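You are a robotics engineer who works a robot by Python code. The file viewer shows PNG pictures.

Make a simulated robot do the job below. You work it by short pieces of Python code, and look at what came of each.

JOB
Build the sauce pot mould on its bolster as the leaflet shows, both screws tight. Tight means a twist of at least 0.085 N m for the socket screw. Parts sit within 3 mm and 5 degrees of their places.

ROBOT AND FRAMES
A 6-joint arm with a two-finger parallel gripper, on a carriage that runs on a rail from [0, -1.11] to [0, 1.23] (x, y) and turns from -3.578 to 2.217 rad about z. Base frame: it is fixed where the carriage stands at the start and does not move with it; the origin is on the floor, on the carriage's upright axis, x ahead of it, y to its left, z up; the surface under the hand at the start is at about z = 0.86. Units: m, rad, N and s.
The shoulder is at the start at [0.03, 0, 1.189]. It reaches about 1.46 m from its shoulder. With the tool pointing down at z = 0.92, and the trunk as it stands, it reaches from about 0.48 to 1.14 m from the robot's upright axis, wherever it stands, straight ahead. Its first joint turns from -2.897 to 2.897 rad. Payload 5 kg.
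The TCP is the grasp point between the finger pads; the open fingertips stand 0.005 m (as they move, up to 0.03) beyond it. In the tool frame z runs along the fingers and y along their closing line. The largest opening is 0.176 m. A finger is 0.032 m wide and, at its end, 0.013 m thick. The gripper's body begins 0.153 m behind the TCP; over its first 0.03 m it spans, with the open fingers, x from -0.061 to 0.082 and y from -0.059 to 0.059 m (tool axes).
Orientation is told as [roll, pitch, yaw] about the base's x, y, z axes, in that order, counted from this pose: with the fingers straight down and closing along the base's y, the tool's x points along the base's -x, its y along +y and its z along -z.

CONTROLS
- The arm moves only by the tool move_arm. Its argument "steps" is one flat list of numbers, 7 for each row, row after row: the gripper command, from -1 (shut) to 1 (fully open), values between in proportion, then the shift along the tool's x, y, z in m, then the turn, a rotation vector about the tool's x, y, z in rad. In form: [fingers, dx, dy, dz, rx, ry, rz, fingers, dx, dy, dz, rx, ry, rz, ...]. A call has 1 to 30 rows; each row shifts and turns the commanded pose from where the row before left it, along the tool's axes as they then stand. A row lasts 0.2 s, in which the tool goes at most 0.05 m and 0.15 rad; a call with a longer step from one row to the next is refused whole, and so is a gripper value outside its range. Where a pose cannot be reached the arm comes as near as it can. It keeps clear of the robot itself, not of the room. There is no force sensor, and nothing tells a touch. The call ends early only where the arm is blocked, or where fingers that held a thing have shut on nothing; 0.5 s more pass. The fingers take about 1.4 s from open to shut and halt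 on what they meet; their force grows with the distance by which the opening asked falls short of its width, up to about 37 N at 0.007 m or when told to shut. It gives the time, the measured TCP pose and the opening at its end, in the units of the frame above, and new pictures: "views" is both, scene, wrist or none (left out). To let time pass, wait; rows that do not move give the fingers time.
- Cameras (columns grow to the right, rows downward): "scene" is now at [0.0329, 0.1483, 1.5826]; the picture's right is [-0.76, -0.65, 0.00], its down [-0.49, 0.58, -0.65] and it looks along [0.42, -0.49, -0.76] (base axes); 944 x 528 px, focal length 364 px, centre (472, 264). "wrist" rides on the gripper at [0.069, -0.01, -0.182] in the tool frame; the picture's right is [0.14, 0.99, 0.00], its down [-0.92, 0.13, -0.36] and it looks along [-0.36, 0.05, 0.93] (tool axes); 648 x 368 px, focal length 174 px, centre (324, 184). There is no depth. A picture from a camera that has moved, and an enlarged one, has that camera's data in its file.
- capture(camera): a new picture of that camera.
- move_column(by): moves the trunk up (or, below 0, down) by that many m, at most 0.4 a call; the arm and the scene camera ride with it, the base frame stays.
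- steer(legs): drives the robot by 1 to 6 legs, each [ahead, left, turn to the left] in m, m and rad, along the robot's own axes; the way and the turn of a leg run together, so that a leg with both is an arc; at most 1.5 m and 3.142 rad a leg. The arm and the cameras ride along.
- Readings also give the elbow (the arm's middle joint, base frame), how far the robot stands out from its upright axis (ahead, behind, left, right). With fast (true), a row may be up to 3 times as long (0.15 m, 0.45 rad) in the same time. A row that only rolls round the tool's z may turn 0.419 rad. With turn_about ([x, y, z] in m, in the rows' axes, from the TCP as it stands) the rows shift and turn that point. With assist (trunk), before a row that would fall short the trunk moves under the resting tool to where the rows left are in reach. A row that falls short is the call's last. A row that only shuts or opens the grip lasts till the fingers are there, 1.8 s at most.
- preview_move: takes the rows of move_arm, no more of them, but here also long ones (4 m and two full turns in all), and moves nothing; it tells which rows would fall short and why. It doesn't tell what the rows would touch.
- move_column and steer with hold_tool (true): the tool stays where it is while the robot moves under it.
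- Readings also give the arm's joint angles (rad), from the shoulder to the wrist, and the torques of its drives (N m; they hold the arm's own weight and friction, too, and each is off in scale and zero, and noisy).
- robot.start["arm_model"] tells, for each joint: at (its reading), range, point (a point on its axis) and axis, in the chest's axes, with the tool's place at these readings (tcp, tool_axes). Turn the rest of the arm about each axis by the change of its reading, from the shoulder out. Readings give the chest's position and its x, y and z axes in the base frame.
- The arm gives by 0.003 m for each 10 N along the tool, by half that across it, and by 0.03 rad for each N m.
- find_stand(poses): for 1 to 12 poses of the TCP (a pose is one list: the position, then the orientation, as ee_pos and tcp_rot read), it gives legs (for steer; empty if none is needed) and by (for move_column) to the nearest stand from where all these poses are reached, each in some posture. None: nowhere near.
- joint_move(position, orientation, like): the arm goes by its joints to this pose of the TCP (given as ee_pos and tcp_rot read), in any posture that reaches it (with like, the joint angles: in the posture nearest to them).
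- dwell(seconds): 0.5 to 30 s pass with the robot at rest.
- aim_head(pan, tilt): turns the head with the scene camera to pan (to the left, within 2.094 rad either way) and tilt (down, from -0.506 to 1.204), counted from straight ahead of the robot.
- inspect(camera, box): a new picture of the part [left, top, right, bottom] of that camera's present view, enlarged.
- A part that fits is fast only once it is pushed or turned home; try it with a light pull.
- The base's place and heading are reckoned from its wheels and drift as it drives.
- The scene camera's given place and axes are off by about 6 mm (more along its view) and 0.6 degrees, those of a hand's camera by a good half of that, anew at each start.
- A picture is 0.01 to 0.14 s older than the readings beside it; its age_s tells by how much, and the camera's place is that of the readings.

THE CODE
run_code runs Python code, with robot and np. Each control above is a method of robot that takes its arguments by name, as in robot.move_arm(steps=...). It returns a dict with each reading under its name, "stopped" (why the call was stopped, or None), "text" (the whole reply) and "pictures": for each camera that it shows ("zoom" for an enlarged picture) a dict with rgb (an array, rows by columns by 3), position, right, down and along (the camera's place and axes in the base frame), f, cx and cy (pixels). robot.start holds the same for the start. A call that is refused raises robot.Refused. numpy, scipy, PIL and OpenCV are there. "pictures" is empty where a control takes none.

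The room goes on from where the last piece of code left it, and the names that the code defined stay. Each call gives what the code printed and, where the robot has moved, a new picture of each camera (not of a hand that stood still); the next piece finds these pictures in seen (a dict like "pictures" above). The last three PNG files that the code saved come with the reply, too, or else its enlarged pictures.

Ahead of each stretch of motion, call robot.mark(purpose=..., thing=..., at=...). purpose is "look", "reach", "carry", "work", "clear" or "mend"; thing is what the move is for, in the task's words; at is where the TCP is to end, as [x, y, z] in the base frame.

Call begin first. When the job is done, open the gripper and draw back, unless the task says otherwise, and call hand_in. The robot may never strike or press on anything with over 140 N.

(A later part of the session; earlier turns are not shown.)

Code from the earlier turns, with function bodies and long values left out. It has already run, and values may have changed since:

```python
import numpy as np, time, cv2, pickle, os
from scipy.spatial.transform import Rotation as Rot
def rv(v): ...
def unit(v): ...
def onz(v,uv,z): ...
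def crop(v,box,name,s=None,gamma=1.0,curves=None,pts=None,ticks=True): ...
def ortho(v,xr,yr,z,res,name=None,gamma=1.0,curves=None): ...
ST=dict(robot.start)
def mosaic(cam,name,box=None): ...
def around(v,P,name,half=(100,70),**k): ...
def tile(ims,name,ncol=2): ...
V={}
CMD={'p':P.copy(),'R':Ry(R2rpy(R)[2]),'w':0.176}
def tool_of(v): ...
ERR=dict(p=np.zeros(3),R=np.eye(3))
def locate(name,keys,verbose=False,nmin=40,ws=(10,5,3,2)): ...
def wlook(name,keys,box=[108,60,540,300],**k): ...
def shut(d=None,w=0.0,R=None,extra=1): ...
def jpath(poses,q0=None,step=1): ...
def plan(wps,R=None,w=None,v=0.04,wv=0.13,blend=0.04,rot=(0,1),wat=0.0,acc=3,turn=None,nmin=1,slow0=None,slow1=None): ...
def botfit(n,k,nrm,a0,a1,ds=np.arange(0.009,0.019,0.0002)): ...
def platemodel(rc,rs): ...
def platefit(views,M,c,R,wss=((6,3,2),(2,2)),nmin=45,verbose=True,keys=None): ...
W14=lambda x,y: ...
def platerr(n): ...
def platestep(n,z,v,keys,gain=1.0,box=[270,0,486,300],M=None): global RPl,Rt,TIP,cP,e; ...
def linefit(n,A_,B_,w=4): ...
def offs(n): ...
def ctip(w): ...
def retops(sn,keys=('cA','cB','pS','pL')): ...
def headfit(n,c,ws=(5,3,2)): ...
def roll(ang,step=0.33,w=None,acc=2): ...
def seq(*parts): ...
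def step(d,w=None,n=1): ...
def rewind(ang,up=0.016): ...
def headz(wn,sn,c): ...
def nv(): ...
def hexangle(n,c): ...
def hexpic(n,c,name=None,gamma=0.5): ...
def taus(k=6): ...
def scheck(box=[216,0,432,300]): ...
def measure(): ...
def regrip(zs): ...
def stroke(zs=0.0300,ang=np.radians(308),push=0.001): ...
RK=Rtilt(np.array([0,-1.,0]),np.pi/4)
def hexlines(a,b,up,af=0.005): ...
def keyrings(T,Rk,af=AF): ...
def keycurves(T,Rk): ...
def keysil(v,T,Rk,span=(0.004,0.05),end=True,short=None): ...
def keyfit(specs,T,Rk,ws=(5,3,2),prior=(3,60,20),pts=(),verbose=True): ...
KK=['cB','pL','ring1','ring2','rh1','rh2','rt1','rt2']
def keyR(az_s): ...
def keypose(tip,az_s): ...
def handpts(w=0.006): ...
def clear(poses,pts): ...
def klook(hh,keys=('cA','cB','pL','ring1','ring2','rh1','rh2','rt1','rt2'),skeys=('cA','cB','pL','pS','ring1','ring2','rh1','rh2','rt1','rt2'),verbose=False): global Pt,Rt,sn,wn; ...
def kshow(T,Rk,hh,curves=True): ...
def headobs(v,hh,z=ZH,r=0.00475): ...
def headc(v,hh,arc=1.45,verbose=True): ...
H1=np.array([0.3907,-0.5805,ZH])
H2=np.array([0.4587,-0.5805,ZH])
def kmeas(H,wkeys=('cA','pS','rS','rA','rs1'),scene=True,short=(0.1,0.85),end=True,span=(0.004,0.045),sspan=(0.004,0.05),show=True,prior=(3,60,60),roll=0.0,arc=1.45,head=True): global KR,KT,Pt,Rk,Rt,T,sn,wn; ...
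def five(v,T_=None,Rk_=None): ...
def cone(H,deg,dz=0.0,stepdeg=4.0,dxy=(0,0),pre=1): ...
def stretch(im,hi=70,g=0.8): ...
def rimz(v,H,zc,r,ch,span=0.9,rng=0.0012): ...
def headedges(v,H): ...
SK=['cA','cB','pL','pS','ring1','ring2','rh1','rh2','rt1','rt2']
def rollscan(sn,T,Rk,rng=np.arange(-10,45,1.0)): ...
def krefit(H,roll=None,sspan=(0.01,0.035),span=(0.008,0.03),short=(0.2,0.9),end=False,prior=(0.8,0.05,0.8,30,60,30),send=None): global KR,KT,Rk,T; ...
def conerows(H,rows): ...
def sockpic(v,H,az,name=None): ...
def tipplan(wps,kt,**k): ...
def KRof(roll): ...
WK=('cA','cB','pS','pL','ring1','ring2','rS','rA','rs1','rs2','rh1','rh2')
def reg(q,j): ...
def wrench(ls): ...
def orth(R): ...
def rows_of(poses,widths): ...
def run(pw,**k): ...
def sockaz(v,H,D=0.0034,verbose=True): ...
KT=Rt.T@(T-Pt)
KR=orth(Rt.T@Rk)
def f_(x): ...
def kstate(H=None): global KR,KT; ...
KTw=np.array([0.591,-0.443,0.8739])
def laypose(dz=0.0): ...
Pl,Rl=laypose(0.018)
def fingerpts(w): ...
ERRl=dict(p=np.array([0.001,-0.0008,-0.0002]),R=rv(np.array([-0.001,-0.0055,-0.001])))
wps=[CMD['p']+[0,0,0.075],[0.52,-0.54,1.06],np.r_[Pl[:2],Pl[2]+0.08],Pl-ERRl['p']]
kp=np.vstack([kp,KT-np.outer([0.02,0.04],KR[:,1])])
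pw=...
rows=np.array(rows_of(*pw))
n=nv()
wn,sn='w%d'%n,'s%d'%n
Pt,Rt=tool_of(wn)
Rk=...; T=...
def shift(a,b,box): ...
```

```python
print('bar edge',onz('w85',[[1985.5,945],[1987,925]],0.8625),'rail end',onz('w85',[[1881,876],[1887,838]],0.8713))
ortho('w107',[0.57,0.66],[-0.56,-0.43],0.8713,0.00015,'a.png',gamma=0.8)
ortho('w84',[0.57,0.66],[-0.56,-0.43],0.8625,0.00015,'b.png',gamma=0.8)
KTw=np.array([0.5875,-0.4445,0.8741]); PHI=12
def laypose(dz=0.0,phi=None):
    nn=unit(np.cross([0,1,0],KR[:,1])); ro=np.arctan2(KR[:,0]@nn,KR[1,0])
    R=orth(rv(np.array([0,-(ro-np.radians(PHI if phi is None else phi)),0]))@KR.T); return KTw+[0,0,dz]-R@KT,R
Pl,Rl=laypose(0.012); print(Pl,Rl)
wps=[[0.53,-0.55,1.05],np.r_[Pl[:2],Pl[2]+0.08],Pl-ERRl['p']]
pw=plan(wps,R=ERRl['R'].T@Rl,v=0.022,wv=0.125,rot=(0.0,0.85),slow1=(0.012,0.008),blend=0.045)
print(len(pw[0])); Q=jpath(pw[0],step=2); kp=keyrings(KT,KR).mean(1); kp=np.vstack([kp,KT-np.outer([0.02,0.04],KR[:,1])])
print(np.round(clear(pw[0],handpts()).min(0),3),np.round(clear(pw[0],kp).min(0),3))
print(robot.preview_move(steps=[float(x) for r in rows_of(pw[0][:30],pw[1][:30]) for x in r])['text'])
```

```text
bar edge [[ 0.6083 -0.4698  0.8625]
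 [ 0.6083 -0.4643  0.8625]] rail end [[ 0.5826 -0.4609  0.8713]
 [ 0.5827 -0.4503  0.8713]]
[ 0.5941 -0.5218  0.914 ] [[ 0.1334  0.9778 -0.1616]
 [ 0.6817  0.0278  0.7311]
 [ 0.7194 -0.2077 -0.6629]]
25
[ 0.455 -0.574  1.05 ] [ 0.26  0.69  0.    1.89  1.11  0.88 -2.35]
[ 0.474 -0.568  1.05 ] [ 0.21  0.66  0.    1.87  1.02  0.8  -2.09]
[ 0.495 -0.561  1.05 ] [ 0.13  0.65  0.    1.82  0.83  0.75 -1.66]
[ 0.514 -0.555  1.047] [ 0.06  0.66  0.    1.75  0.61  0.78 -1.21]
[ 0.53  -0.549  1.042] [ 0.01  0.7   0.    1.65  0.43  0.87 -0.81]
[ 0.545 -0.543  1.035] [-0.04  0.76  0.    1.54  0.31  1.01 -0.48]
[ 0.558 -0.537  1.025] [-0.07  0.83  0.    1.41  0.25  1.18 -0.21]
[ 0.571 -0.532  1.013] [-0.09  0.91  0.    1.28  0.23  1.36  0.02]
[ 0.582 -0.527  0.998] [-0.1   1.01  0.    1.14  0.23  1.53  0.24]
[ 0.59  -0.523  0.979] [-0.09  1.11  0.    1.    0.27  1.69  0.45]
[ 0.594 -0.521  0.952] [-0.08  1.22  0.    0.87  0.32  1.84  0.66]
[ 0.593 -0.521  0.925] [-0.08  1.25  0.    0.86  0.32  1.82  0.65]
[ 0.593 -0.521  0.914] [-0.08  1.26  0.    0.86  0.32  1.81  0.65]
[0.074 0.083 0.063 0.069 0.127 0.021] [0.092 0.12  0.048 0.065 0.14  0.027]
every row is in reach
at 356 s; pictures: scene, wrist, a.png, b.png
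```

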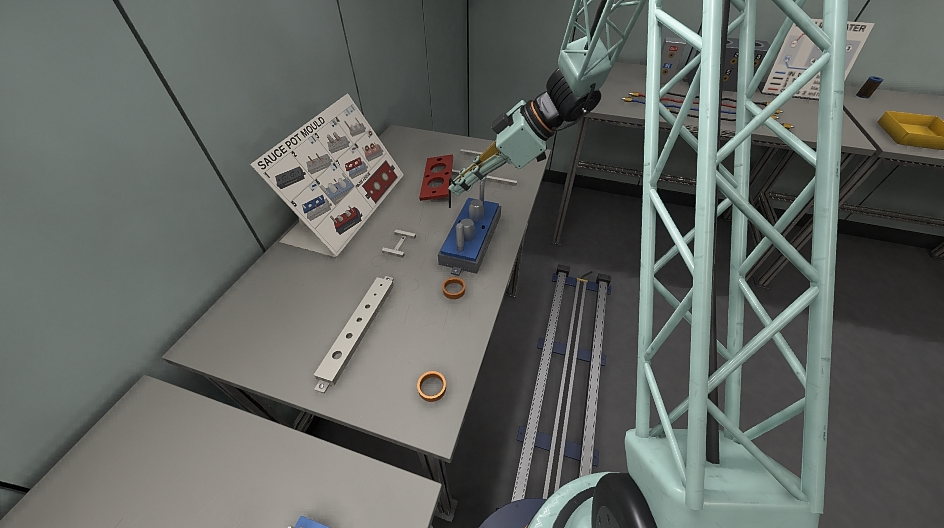

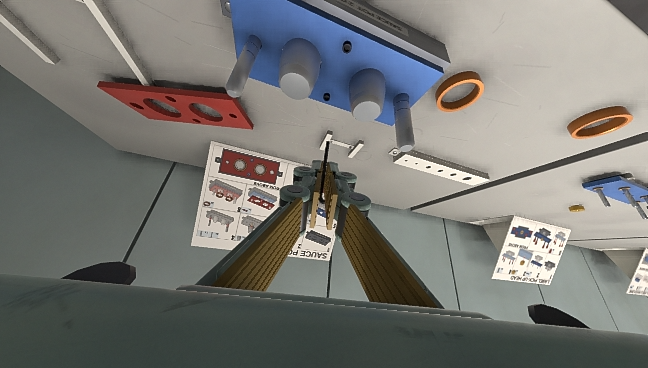

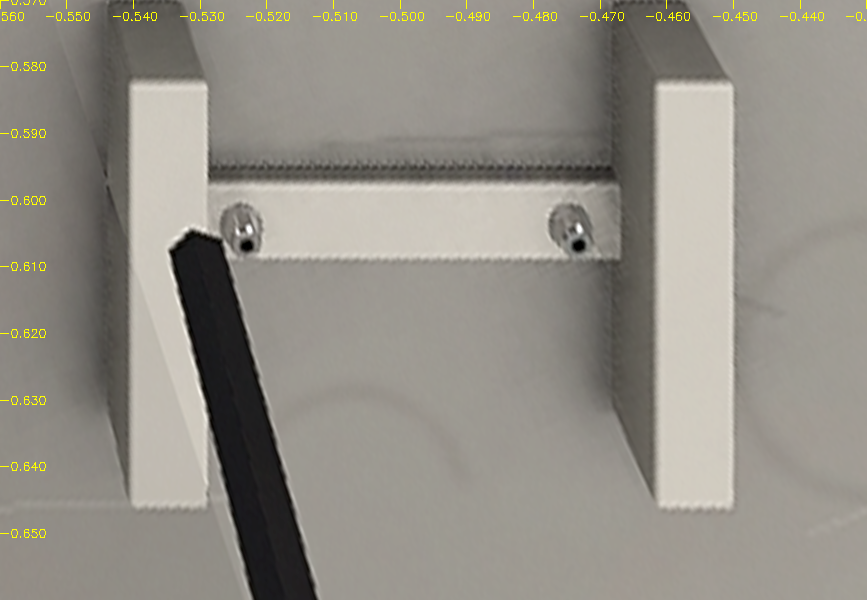

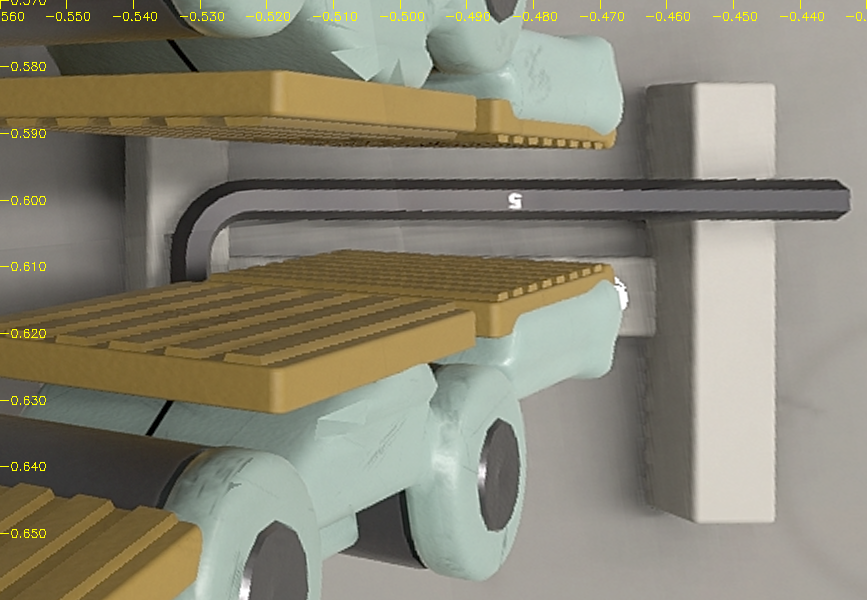

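```python
KTw=np.array([0.599,-0.4440,0.8741])
Pl,Rl=laypose(0.010)
pw=plan([[0.53,-0.55,1.05],np.r_[Pl[:2],Pl[2]+0.08],Pl-ERRl['p']],R=ERRl['R'].T@Rl,v=0.022,wv=0.125,rot=(0.0,0.85),slow1=(0.012,0.008),blend=0.045)
robot.mark(purpose='mend',thing='hex key',at=[float(x) for x in laypose()[0]])
run(pw)
def restlook(short=None,end=True,init=None,sspan=(0.004,0.04),prior=(3,3,3,60,20,60)):
    global wn,sn,Pt,Rt,T,Rk
    n=nv(); wn,sn='w%d'%n,'s%d'%n
    wlook(wn,KK,box=[0,0,432,300]); mosaic('scene',sn,[300,150,600,410]); locate(sn,SK); Pt,Rt=tool_of(wn)
    T,Rk=keyfit([(wn,dict(span=(0.004,0.032),end=end)),(sn,dict(span=sspan,short=short,end=end))],*(init or (Pt+Rt@KT,Rt@KR)),prior=prior,ws=(6,4,2,2)); kstate()
    tile([around(wn,[0.599,-0.5,0.8735],None,half=(200,250),gamma=0.6,s=1.6,curves=keycurves(T,Rk)),around(sn,[0.599,-0.5,0.88],None,half=(100,100),gamma=0.6,s=4,curves=keycurves(T,Rk))],'a.png')
restlook()
```

```text
t 360.8 cmd [ 0.6046 -0.5205  0.9122] [-0.3116  0.8028 -1.7688] | ee-cmd mm [ 0.4  4.2 -0.1] fk-cmd [ 0.9  2.9 -0.7] mrad [  2.9 -10.5   6.7] w 0.0056 stop None
   q [-0.093, 1.276, 0.0, 0.834, 0.33, 1.819, 0.653] tau [-4.15, -118.99, 0.97, -26.58, 0.81, 2.05, -0.95] trunk [-0.156, 0.194]
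w108 landmarks {'cB': 0.49, 'pL': 0.43, 'ring1': 0.1, 'ring2': 0.05, 'rh1': 0.04, 'rh2': 0.03, 'rt1': 0.08, 'rt2': 0.08} [-0.65 -1.4   0.03  0.05  0.89 -0.43]
seen tool [ 604.48 -518.33  911.88] [-0.299   0.8076 -1.7539] | seen-cmd [-0.12  2.18 -0.34] [ 3.1 -9.5  5.8] | seen-read [-0.76 -1.38  0.06] [ 0.   0.9 -0.4]
s108 landmarks {'cB': 0.04, 'pL': 0.12, 'ring1': 0.0, 'ring2': 0.04, 'rh1': 0.05, 'rh2': 0.01, 'rt1': 0.04, 'rt2': 0.04} [ 0.02  0.02 -0.03 -0.    0.01  0.03]
key tip [ 597.48 -441.02  884.17] d [-0.0075  1.     -0.0034] s [0.949 0.008 0.315] med px 0.06 98 x [-0.02 -0.07 -0.08 -6.84 13.45  3.12]
key in tool [31.63  1.52 76.09] [0.6762 0.0286 0.7361] roll 30.1 az 0.5 depth in pad corner 2.3 grip from tip 67.9
at 361 s; pictures: scene, wrist, a.png
```

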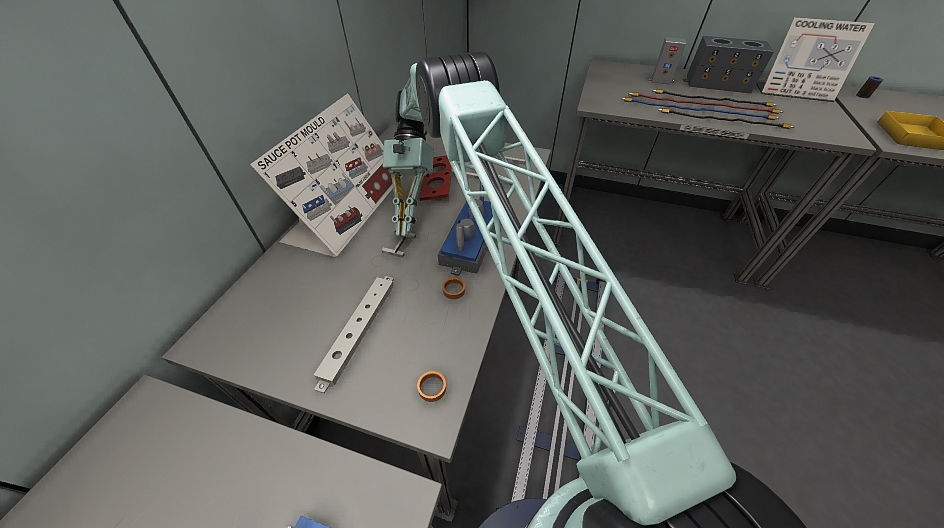

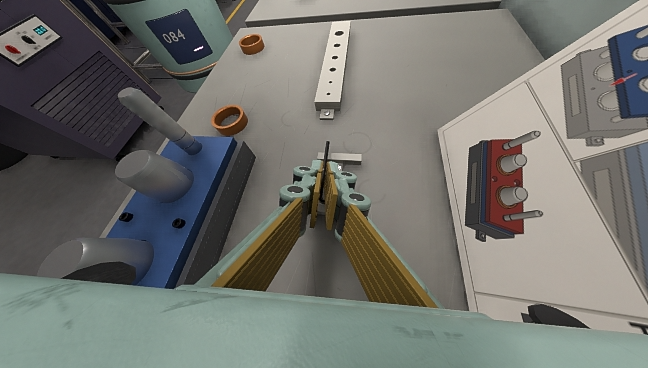

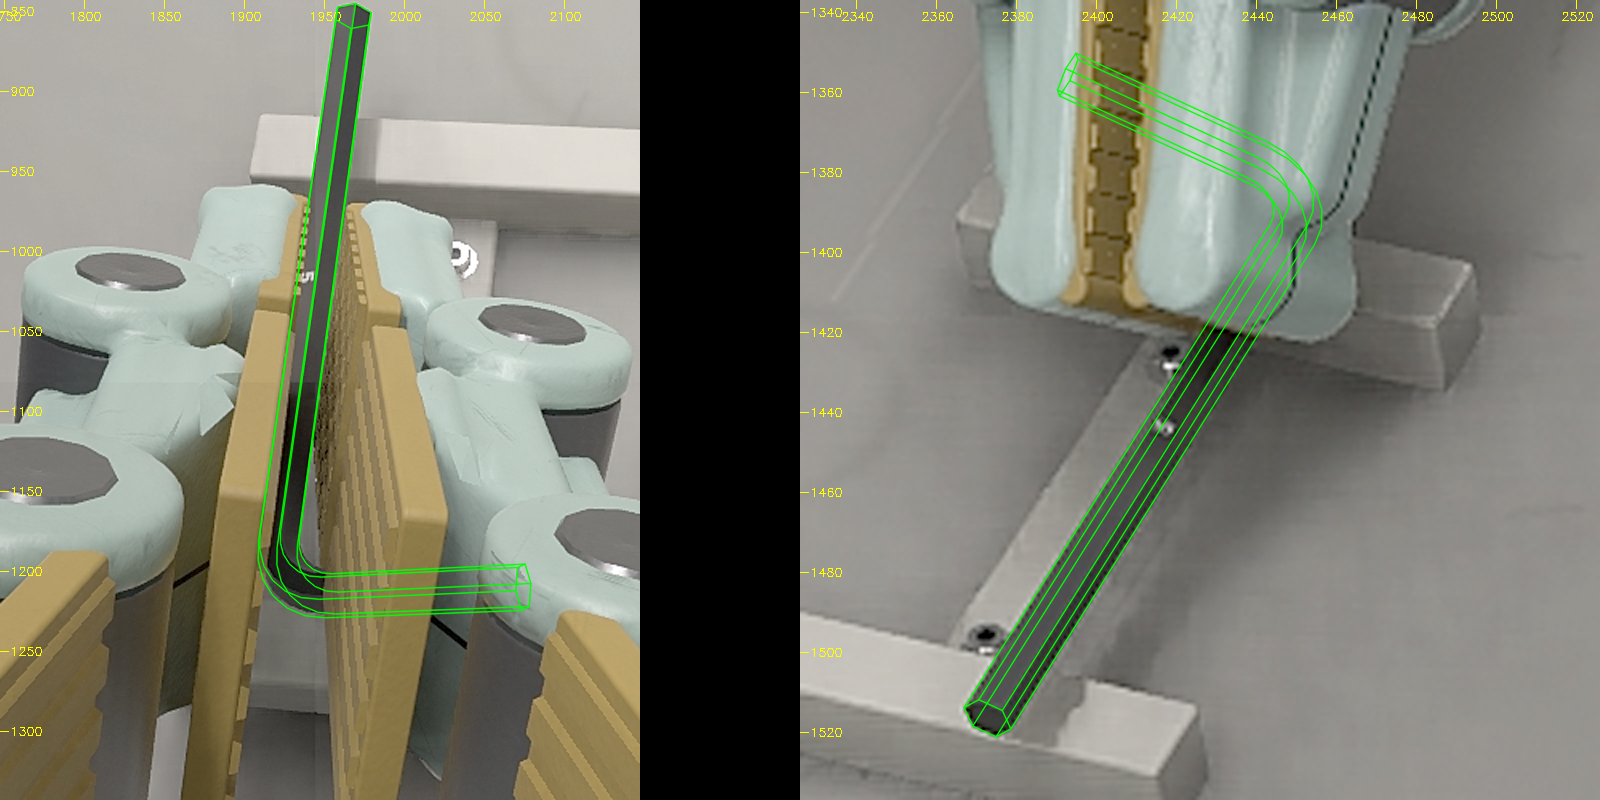

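```python
d_=KTw-T; p=CMD['p']+[0.001,d_[1],0]
pw=seq(lambda:plan([p+[0,0,-0.004],p+[0,0,d_[2]]],v=0.004,acc=2,blend=0.003),lambda:step([0,0,0],n=1),lambda:step([0,0,0],w=0.014,n=3))
run(pw)
restlook(init=(KTw+[0.0006,0,-0.0003],np.eye(3)))
```

```text
t 362.9 cmd [ 0.6056 -0.5235  0.9022] [-0.3116  0.8028 -1.7688] | ee-cmd mm [ 0.3  2.5 -0.3] fk-cmd [ 1.   2.  -1.1] mrad [ 1.  -3.3  6.4] w 0.0141 stop None
   q [-0.093, 1.297, 0.0, 0.806, 0.326, 1.827, 0.66] tau [-4.57, -119.29, 0.6, -25.83, 0.64, 1.83, -1.01] trunk [-0.156, 0.194]
w109 landmarks {'cB': 0.59, 'pL': 0.47, 'ring1': 0.06, 'ring2': 0.02, 'rh1': 0.07, 'rh2': 0.05, 'rt1': 0.07, 'rt2': 0.09} [-0.23 -1.2   0.54 -0.15 -0.77 -1.22]
seen tool [ 606.27 -522.41  902.  ] [-0.3051  0.8042 -1.7587] | seen-cmd [ 0.68  1.08 -0.16] [ 0.6 -4.7  5.4] | seen-read [ 0.01 -1.18  0.51] [-0.1 -0.8 -1.2]
s109 landmarks {'cB': 0.01, 'pL': 0.09, 'ring1': 0.02, 'ring2': 0.02, 'rh1': 0.05, 'rh2': 0.01, 'rt1': 0.05, 'rt2': 0.04} [ 0.02 -0.05 -0.05 -0.03  0.01  0.01]
key tip [ 600.31 -445.08  873.91] d [-0.0036  1.     -0.0008] s [ 1.     0.004 -0.022] med px 0.06 97 x [ 0.71 -1.08  0.11 -0.82 22.27  3.6 ]
key in tool [31.69  2.69 76.1 ] [0.6804 0.0311 0.7322] roll 10.8 az 0.2 depth in pad corner 1.9 grip from tip 68.0
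at 363 s; pictures: scene, wrist, a.png
```

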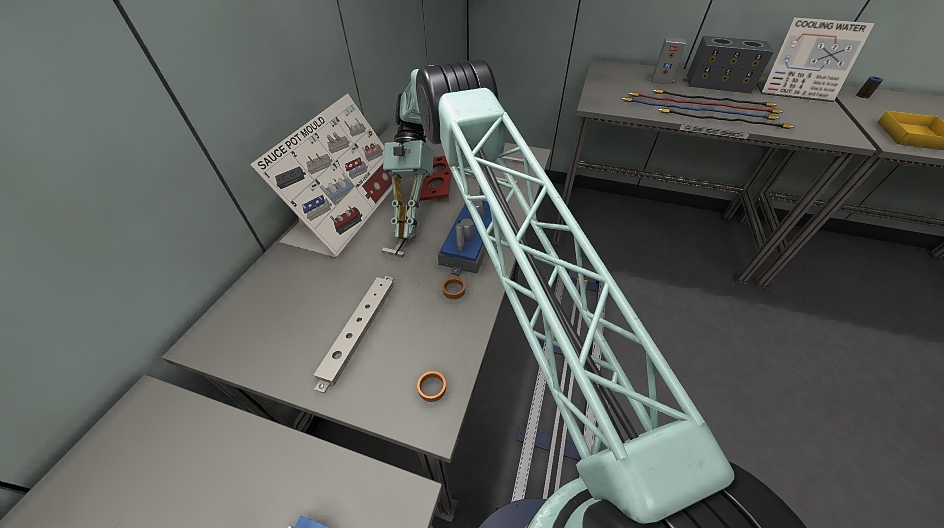

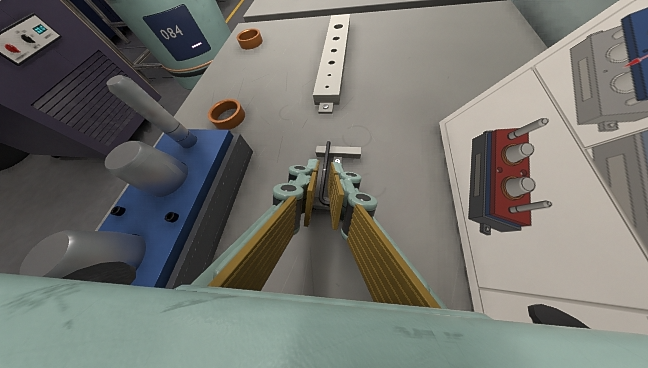

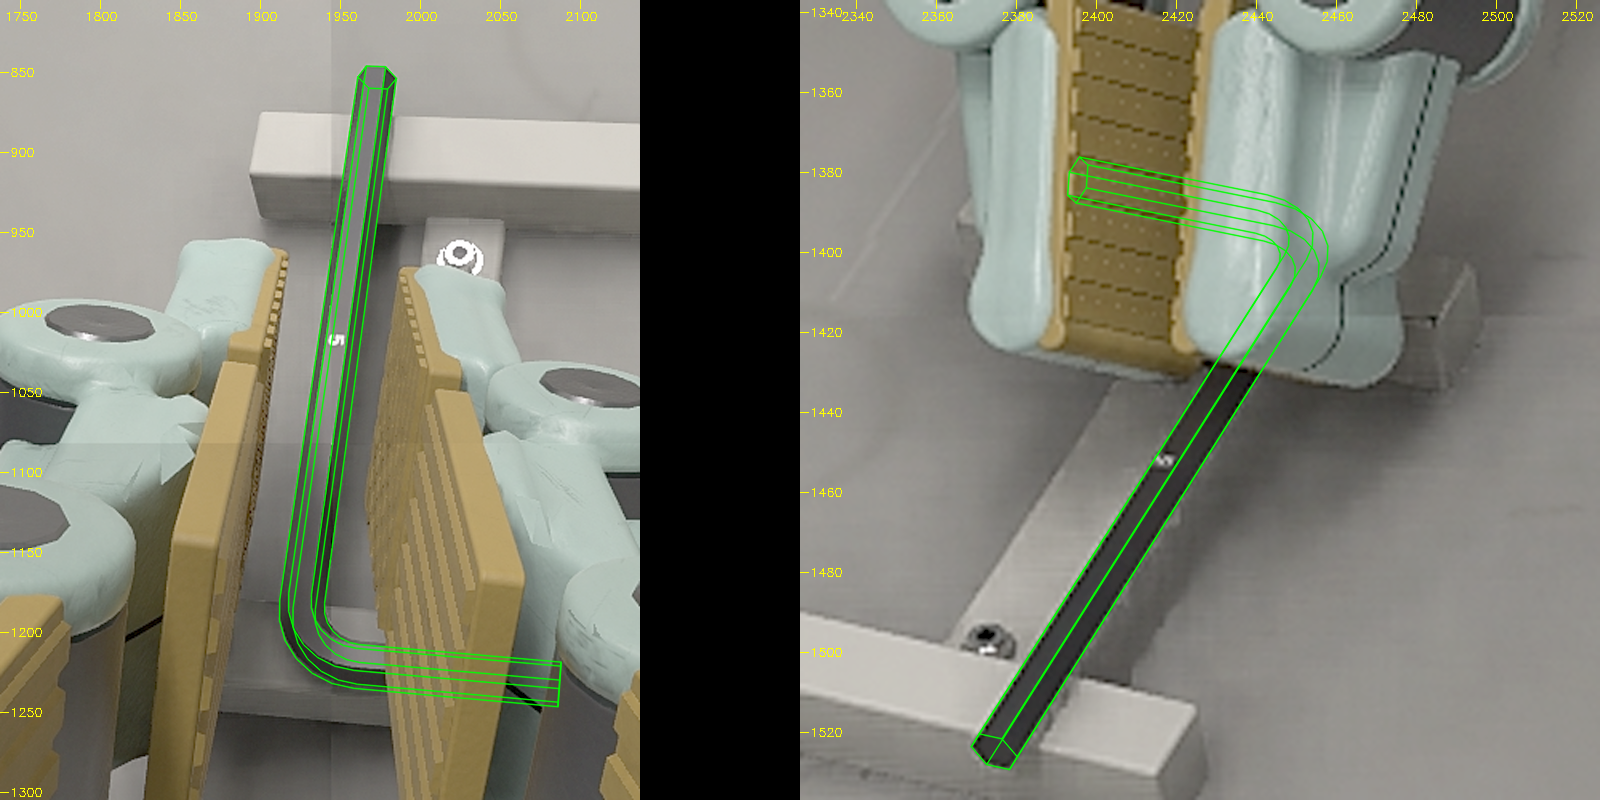

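```python
KT1,KR1=T.copy(),np.eye(3)
c14=np.array([-0.016,0,ctip(0.014)]); corner=np.array([0.6005,-0.5125,0.8629])
ERR['R']=orth(rv(np.array([0.0005,-0.0055,0.005])))
Rc=orth(ERR['R'].T@RK); PK=corner-RK@c14; cc=PK-ERR['p']+Rc@c14
pw=tipplan([cc+[0,0,0.005],cc],c14,R=Rc,v=0.003,wv=0.07,rot=(0,0.6),acc=2,blend=0.003)
print(np.round([p+R@c14 for p,R in pw[0]],4))
robot.mark(purpose='mend',thing='hex key',at=[float(x) for x in PK])
run(pw); restlook(init=(KT1,KR1)); print('corner',(Pt+Rt@c14)*1e3)
```

```text
[[ 0.5988 -0.5135  0.8712]
 [ 0.5991 -0.5135  0.8701]
 [ 0.5993 -0.5135  0.8689]
 [ 0.5995 -0.5136  0.8677]
 [ 0.5997 -0.5136  0.8657]
 [ 0.5997 -0.5136  0.8638]
 [ 0.5997 -0.5136  0.8631]]
t 364.6 cmd [ 0.5998 -0.5225  0.8946] [-0.0078  0.7849 -1.5813] | ee-cmd mm [ 0.6  2.5 -0.4] fk-cmd [-0.1  1.4 -0.5] mrad [ 0.4 -9.5 -1. ] w 0.0141 stop None
   q [-0.047, 1.199, 0.0, 1.033, 0.421, 1.592, 0.468] tau [-5.03, -114.32, 0.81, -24.46, 0.86, 1.77, -0.91] trunk [-0.156, 0.194]
w110 landmarks {'cB': 0.93, 'pL': 0.71, 'ring1': 0.05, 'rh1': 0.18, 'rh2': 0.06, 'rt1': 0.08, 'rt2': 0.19} [-0.31 -0.38  0.65 -0.48  0.17  0.28]
seen tool [ 599.68 -521.03  894.74] [ 0.0062  0.785  -1.5727] | seen-cmd [-0.15  1.47  0.14] [ 0.1 -9.9 -1.3] | seen-read [-0.36 -0.46  0.61] [-0.5  0.2  0.3]
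s110 landmarks {'cA': 0.07, 'cB': 0.06, 'pL': 0.14, 'ring1': 0.03, 'ring2': 0.03, 'rh1': 0.01, 'rh2': 0.03, 'rt1': 0.04, 'rt2': 0.05} [ 0.02  0.04 -0.   -0.    0.01  0.04]
key tip [ 600.25 -445.09  873.88] d [-0.0016  1.     -0.0089] s [1.    0.002 0.014] med px 0.09 97 x [ -0.07  -0.01  -0.03  -8.91 -13.71   1.64]
key in tool [38.97  0.   68.43] [ 0.701  -0.0079  0.7131] roll 0.5 az 0.1 depth in pad corner 10.6 grip from tip 67.6
corner [ 599.8701 -512.1181  863.1883]
at 365 s; pictures: scene, wrist, a.png
```

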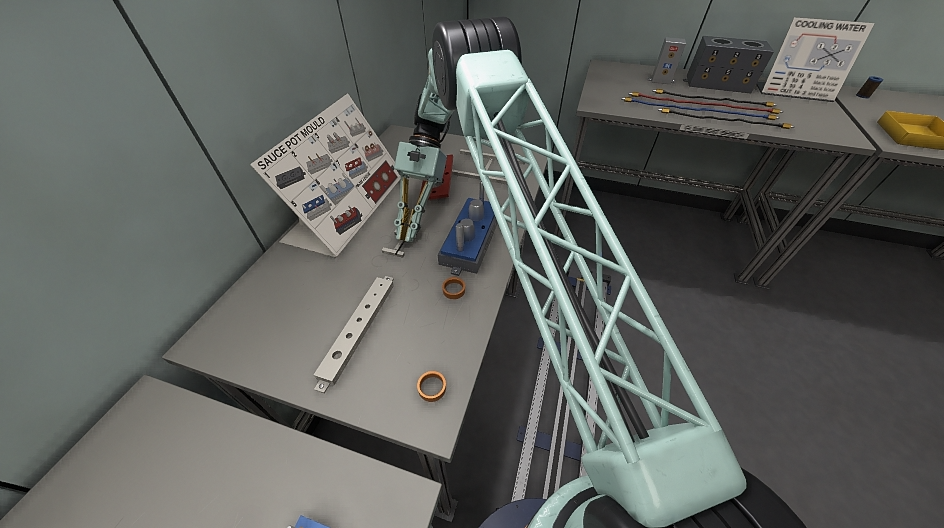

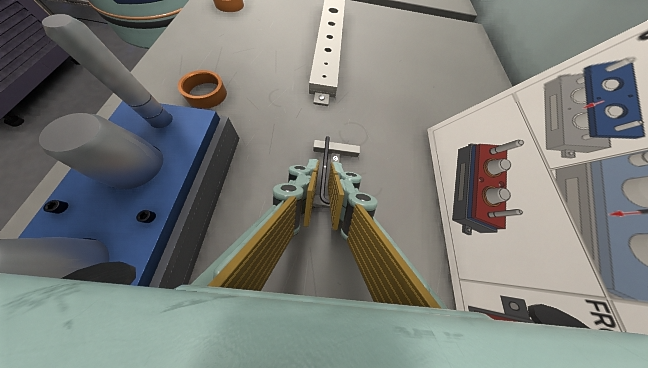

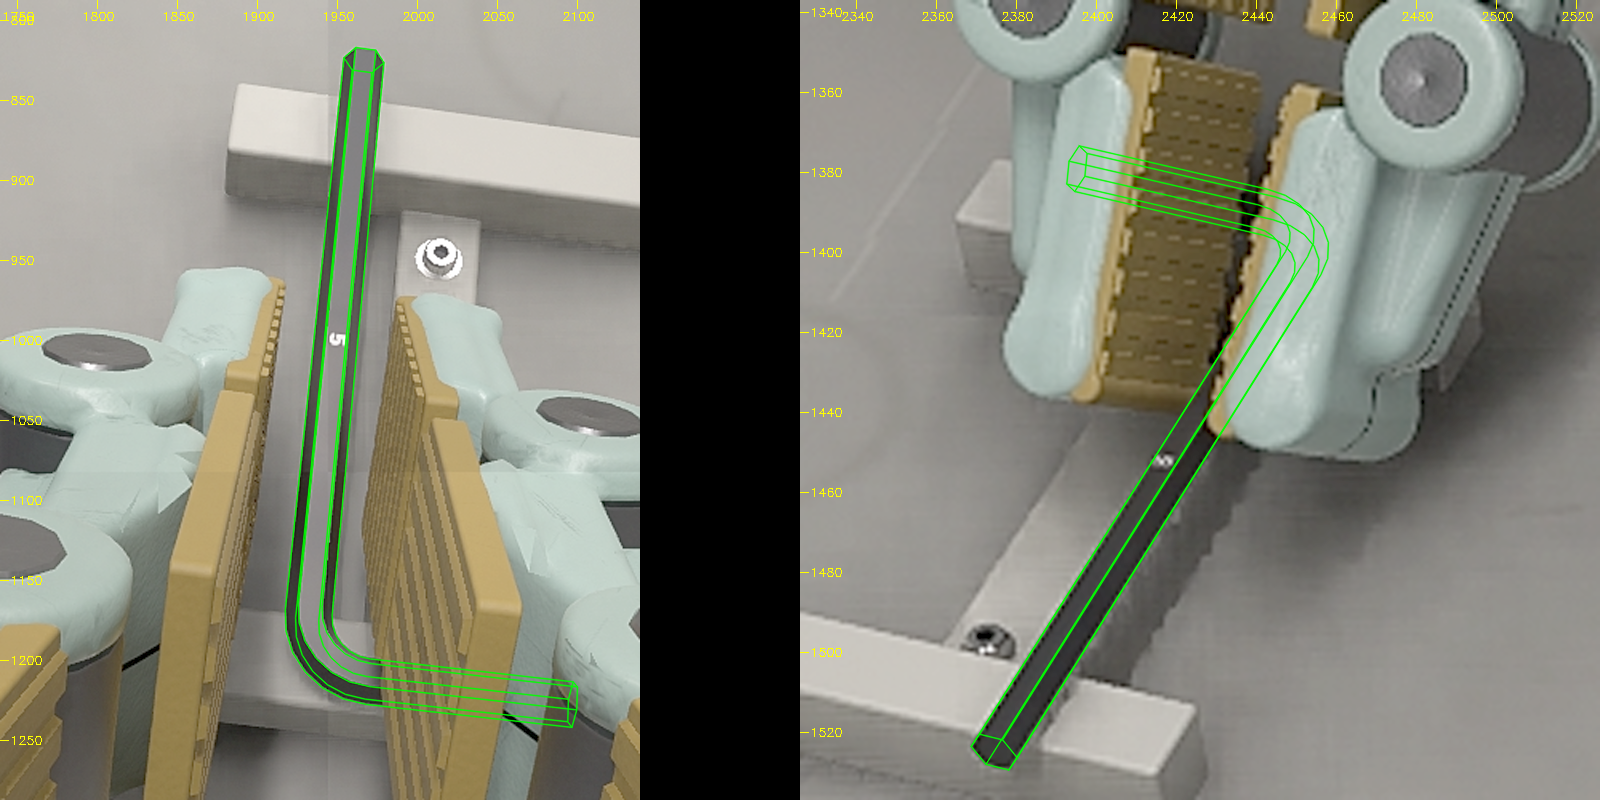

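```python
shut(extra=2)
restlook(init=(KT1,KR1),prior=(3,3,3,5,5,60))
assert 0.005<ST['width']<0.0065
ERRf=dict(p=np.array([-0.001,0.0018,-0.0007]),R=rv(np.array([-0.001,-0.008,0.003])))
Ph,Rh=keypose(H2+[0,0,0.009],180); Rc=orth(ERRf['R'].T@Rh)
dr=Rot.from_matrix(Rc@CMD['R'].T).as_rotvec(); dref=Rot.from_matrix(keypose(H2,150)[1]@CMD['R'].T).as_rotvec()
if dr@dref<0: dr=dr-2*np.pi*unit(dr)
pw=plan([CMD['p']+[0,0,0.09],[0.54,-0.565,1.06],np.r_[Ph[:2],1.06]-ERRf['p'],Ph-ERRf['p']],turn=dr,v=0.028,wv=0.147,rot=(0.07,0.9),slow0=(0.008,0.006),slow1=(0.008,0.008),blend=0.05)
print(len(pw[0])); Q=jpath(pw[0],step=4); kp=keyrings(KT,KR).mean(1); kp=np.vstack([kp,KT-np.outer([0.02,0.04],KR[:,1])])
ch,ck=clear(pw[0],handpts()).min(0),clear(pw[0],kp).min(0); print(np.round(ch,3),np.round(ck,3))
print(np.round([P+R@KT for P,R in pw[0]][:8],3)); print(np.round(clear([keypose(H2-[0,0,0.0045],a) for a in range(180,110,-5)],handpts()).min(0),3))
```

```text
t 365.8 cmd [ 0.5998 -0.5225  0.8946] [-0.0078  0.7849 -1.5813] | ee-cmd mm [ 0.9  2.5 -0.8] fk-cmd [-0.1  1.4 -0.5] mrad [ 0.4 -9.5 -1. ] w 0.006 stop None
   q [-0.047, 1.199, 0.0, 1.033, 0.421, 1.592, 0.468] tau [-4.53, -115.31, 1.5, -25.03, 0.97, 1.82, -0.93] trunk [-0.156, 0.194]
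w111 landmarks {'cB': 0.94, 'pL': 0.74, 'ring1': 0.07, 'rh1': 0.18, 'rh2': 0.09, 'rt1': 0.07, 'rt2': 0.24} [-0.12 -0.32  0.44 -0.81  0.53  0.22]
seen tool [ 599.96 -521.02  894.3 ] [ 0.0057  0.7847 -1.5731] | seen-cmd [ 0.14  1.48 -0.3 ] [-0.2 -9.5 -1.3] | seen-read [-0.23 -0.46  0.37] [-0.8  0.5  0.2]
s111 landmarks {'cA': 0.08, 'cB': 0.03, 'pL': 0.09, 'ring1': 0.02, 'ring2': 0.01, 'rh1': 0.04, 'rh2': 0.01, 'rt1': 0.05, 'rt2': 0.04} [ 0.02  0.02 -0.04  0.02  0.01  0.01]
key tip [ 600.1  -445.28  873.93] d [ 0.0068  1.     -0.0064] s [ 1.    -0.007 -0.001] med px 0.09 97 x [-0.22 -0.2   0.01 -6.44  0.78 -6.84]
key in tool [39.2  -0.43 67.93] [0.703  0.0005 0.7112] roll -0.3 az -0.4 depth in pad corner 10.9 grip from tip 67.5
28
[ 0.6   -0.522  0.897] [-0.05  1.2   0.    1.02  0.42  1.6   0.48]
[ 0.599 -0.523  0.947] [-0.05  1.15  0.    1.03  0.42  1.65  0.23]
[ 0.588 -0.531  0.993] [-0.03  1.11  0.    1.02  0.41  1.7  -0.34]
[ 0.567 -0.546  1.025] [-0.01  1.08  0.    1.01  0.39  1.74 -0.93]
[ 0.54  -0.563  1.049] [ 0.02  1.06  0.    1.    0.37  1.78 -1.52]
[ 0.503 -0.582  1.06 ] [ 0.06  1.05  0.    1.    0.35  1.8  -2.13]
[ 0.461 -0.601  1.031] [ 0.11  1.07  0.    1.02  0.31  1.77 -2.74]
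[0.08  0.039 0.041 0.02  0.125 0.006] [0.081 0.093 0.037 0.035 0.118 0.017]
[[ 0.6   -0.447  0.877]
 [ 0.6   -0.447  0.883]
 [ 0.6   -0.447  0.894]
 [ 0.595 -0.447  0.911]
 [ 0.589 -0.448  0.925]
 [ 0.582 -0.451  0.937]
 [ 0.574 -0.454  0.948]
 [ 0.566 -0.459  0.956]]
[0.068 0.03  0.017 0.016 0.293 0.098]
at 366 s; pictures: scene, wrist, a.png
```

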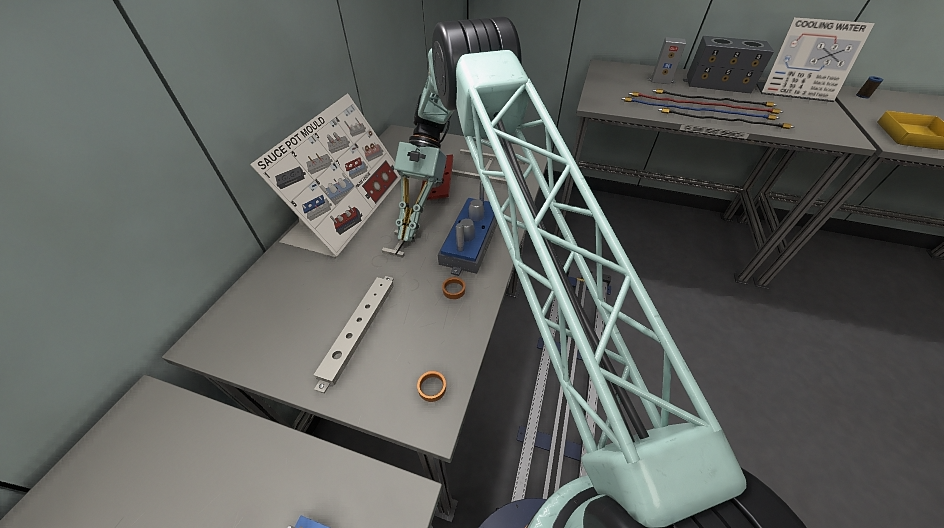

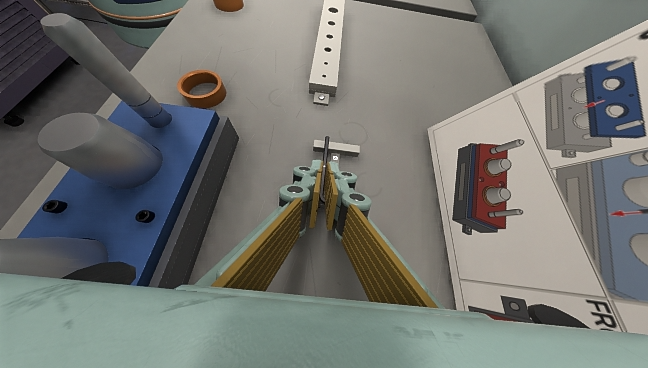

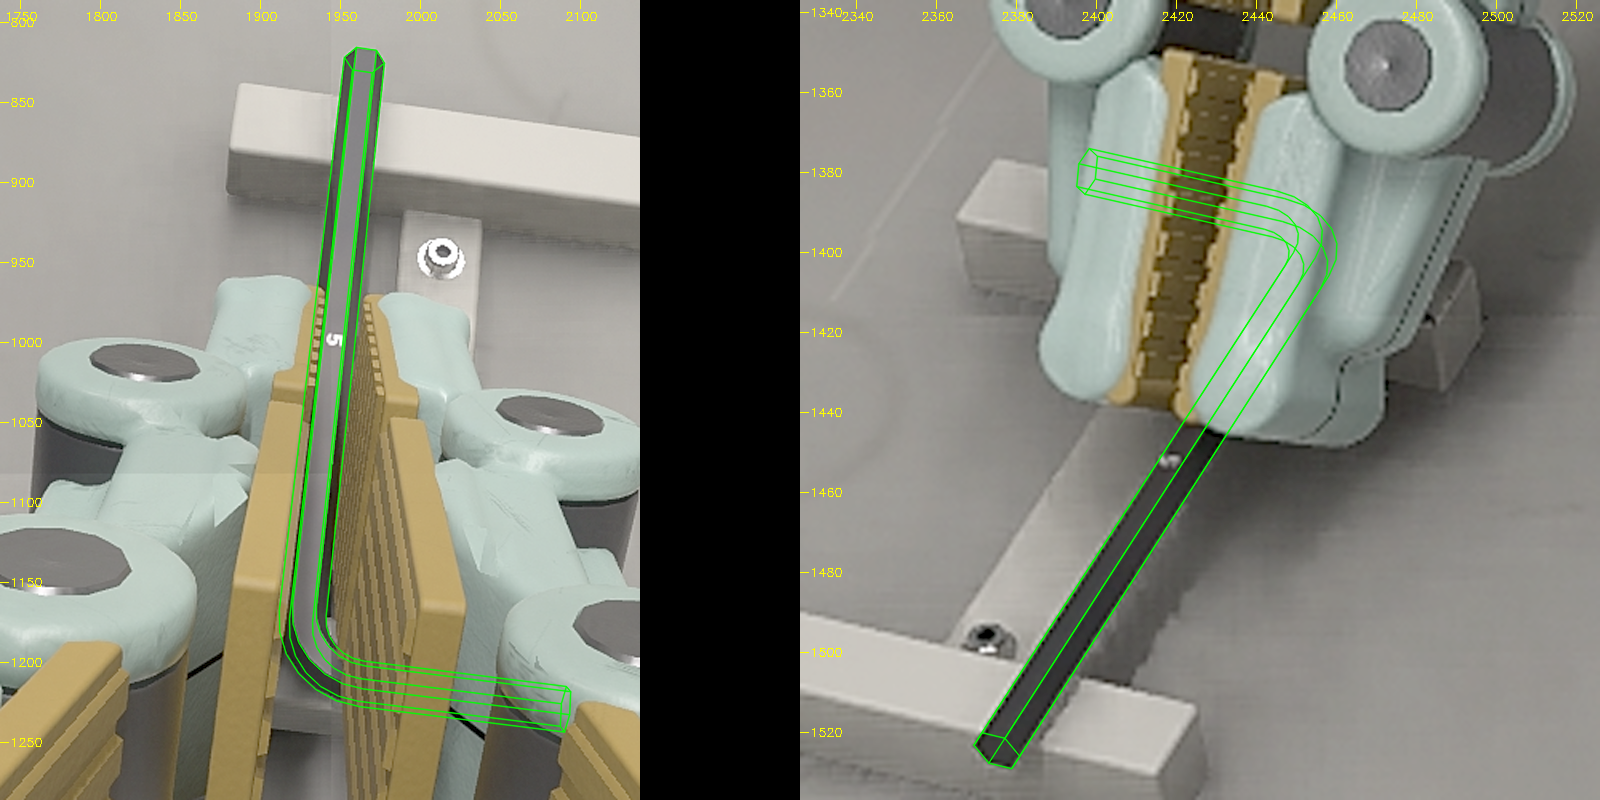

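```python
robot.mark(purpose='carry',thing='hex key',at=[float(x) for x in Ph-[0,0,0.013]])
run(pw)
ZH=0.9174; H1[2]=H2[2]=ZH; KTb,KRb=KT.copy(),KR.copy()
kmeas(H2,wkeys=WK,head=True,end=True,scene=False,span=(0.004,0.04),sspan=(0.008,0.04),prior=(0.5,0.1,0.1,3,30,20),short=(0.2,0.9)); KR=orth(KR)
az=np.degrees(np.arctan2(Rk[1,0],Rk[0,0])); print(sockaz(wn,H2)); sockpic(wn,H2,az)
```

```text
t 371.8 cmd [ 0.4593 -0.6022  1.0032] [ 0.0106 -0.7807  1.5651] | ee-cmd mm [-1.  -0.7 -0.6] fk-cmd [-0.5  0.5 -2.5] mrad [ 1.4 -0.3 -0.4] w 0.006 stop None
   q [0.108, 1.093, 0.0, 1.035, 0.311, 1.737, -2.754] tau [-3.83, -112.73, 0.53, -25.87, 0.47, 1.92, -0.99] trunk [-0.156, 0.194]
s112 landmarks {'cA': 0.06, 'cB': 0.08, 'pL': 0.01, 'pS': 0.07, 'ring1': 0.06, 'ring2': 0.05, 'rh1': 0.05, 'rh2': 0.06, 'rt1': 0.08, 'rt2': 0.03} [ 0.02 -0.02 -0.04  0.02  0.03 -0.01]
(array([ 0.2108, -0.0794, -0.2971,  0.0437,  0.4335, -0.2998]), {'cA': 0.15, 'pS': 0.09, 'rh1': 0.06, 'rh2': 0.01})
  outer [-0.07  0.01  0.  ] 73 chamfer [-0.07 -0.1   0.  ] 6.39 71
seen tool [ 458.88 -602.32 1001.4 ] [ 0.0101 -0.7815  1.5646] | seen-cmd [-0.45 -0.13 -1.82] [ 0.8 -0.4 -0.9] | seen-read [ 0.3  -0.03 -0.29] [ 0.   0.4 -0.3]
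key tip [ 458.65 -582.43  925.67] d [-0.0091  0.0011 -1.    ] s [-0.999  0.044  0.009] med px 0.12 114 x [ 0.1  -0.11  0.14  0.81 39.67 -1.46]
key in tool [39.22 -0.33 67.76] [0.7036 0.002  0.7106] roll -2.5
tip-head [-0.05 -1.93  8.27] az 177.5
(1, 13.3)
at 372 s; pictures: scene, wrist, a.png, c.png
```

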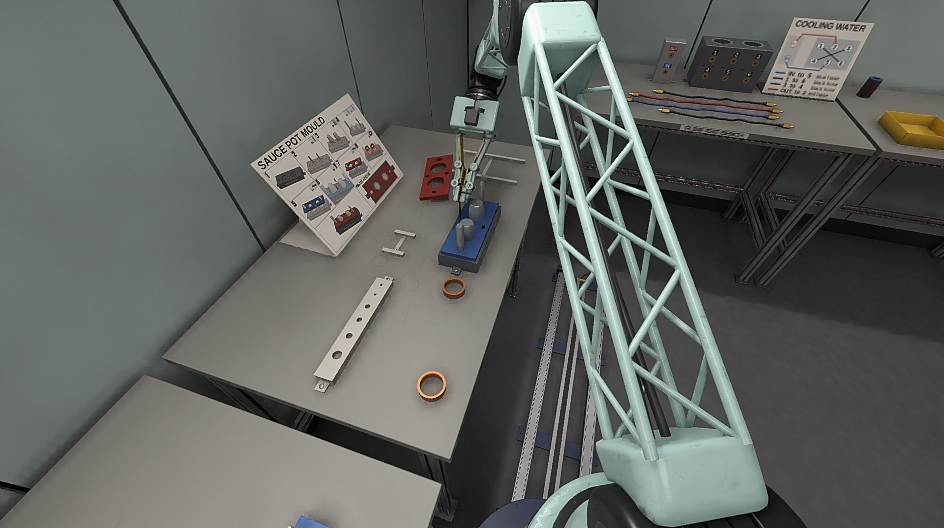

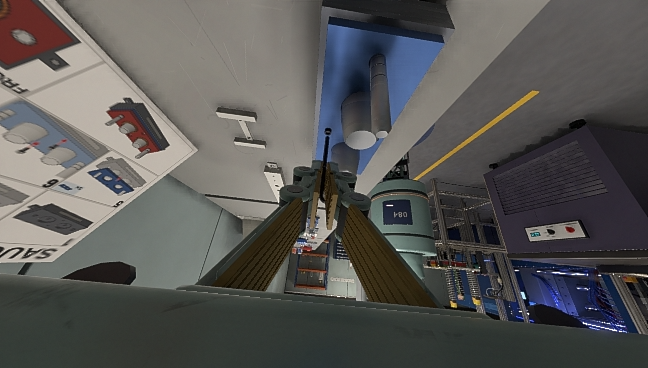

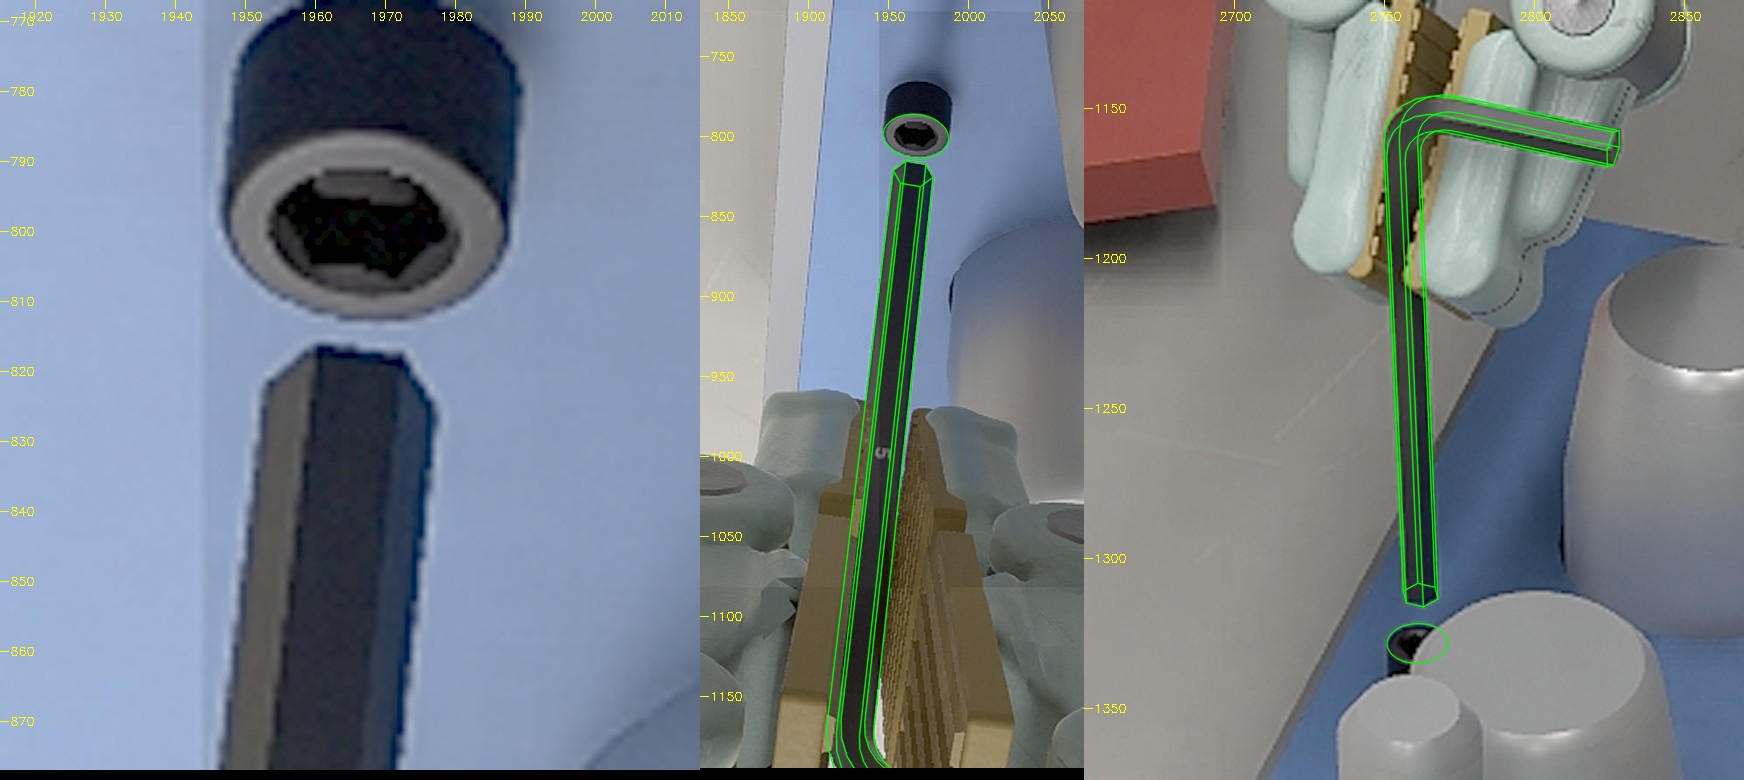

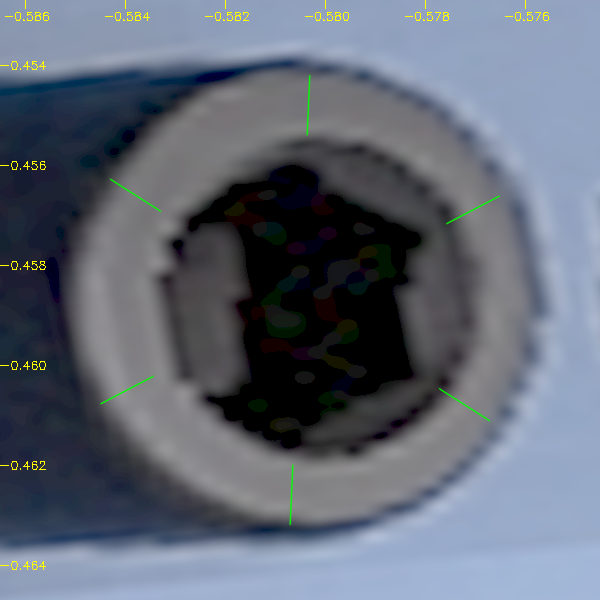

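```python
e=T-H2; dx=-e[:2]*0.9+[-0.0004,0]
run(conerows(T,[(0.8,-0.0007,dx*0.4),(1.8,-0.002,dx*0.85),(2.5,-0.004,dx),(2.5,-0.0058,dx),(2.5,-0.0067,dx)]))
kmeas(H2,wkeys=WK,head=False,end=False,span=(0.006,0.04),sspan=(0.008,0.04),prior=(0.3,0.02,0.02,1,10,10),short=(0.2,0.9)); KR=orth(KR)
```

```text
t 373.2 cmd [ 0.4598 -0.6004  0.9965] [ 0.0106 -0.7807  1.6087] | ee-cmd mm [ 0.1  1.4 -1.3] fk-cmd [ 0.1  0.6 -1.3] mrad [-3.5 -2.9  5.2] w 0.006 stop None
   q [0.096, 1.101, 0.0, 1.026, 0.286, 1.742, -2.786] tau [-3.83, -113.41, 0.59, -25.97, 0.54, 1.98, -1.03] trunk [-0.156, 0.194]
s113 landmarks {'cA': 0.09, 'cB': 0.03, 'pL': 0.02, 'pS': 0.02, 'ring1': 0.02, 'ring2': 0.05, 'rh1': 0.04, 'rh2': 0.01, 'rt1': 0.05, 'rt2': 0.05} [ 0.04 -0.04  0.   -0.04 -0.    0.  ]
(array([-0.7701, -1.0444, -0.2932,  0.8417,  0.4223, -0.3034]), {'cA': 0.23, 'pS': 0.13, 'rh1': 0.04, 'rh2': 0.03})
seen tool [ 459.16 -600.39  995.07] [ 0.0074 -0.7785  1.6154] | seen-cmd [-0.69  0.03 -1.44] [-2.  -2.4  4.4] | seen-read [-0.75 -0.97 -0.14] [ 0.8  0.4 -0.3]
key tip [ 458.07 -580.75  919.29] d [-0.0077 -0.005  -1.    ] s [-1.     0.02   0.008] med px 0.17 105 x [ 0.04  0.01 -0.    2.79 25.44 -0.6 ]
key in tool [39.22 -0.29 67.77] [0.7055 0.0027 0.7087] roll -4.0
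tip-head [-0.63 -0.25  1.89] az 178.9
at 373 s; pictures: scene, wrist, a.png
```

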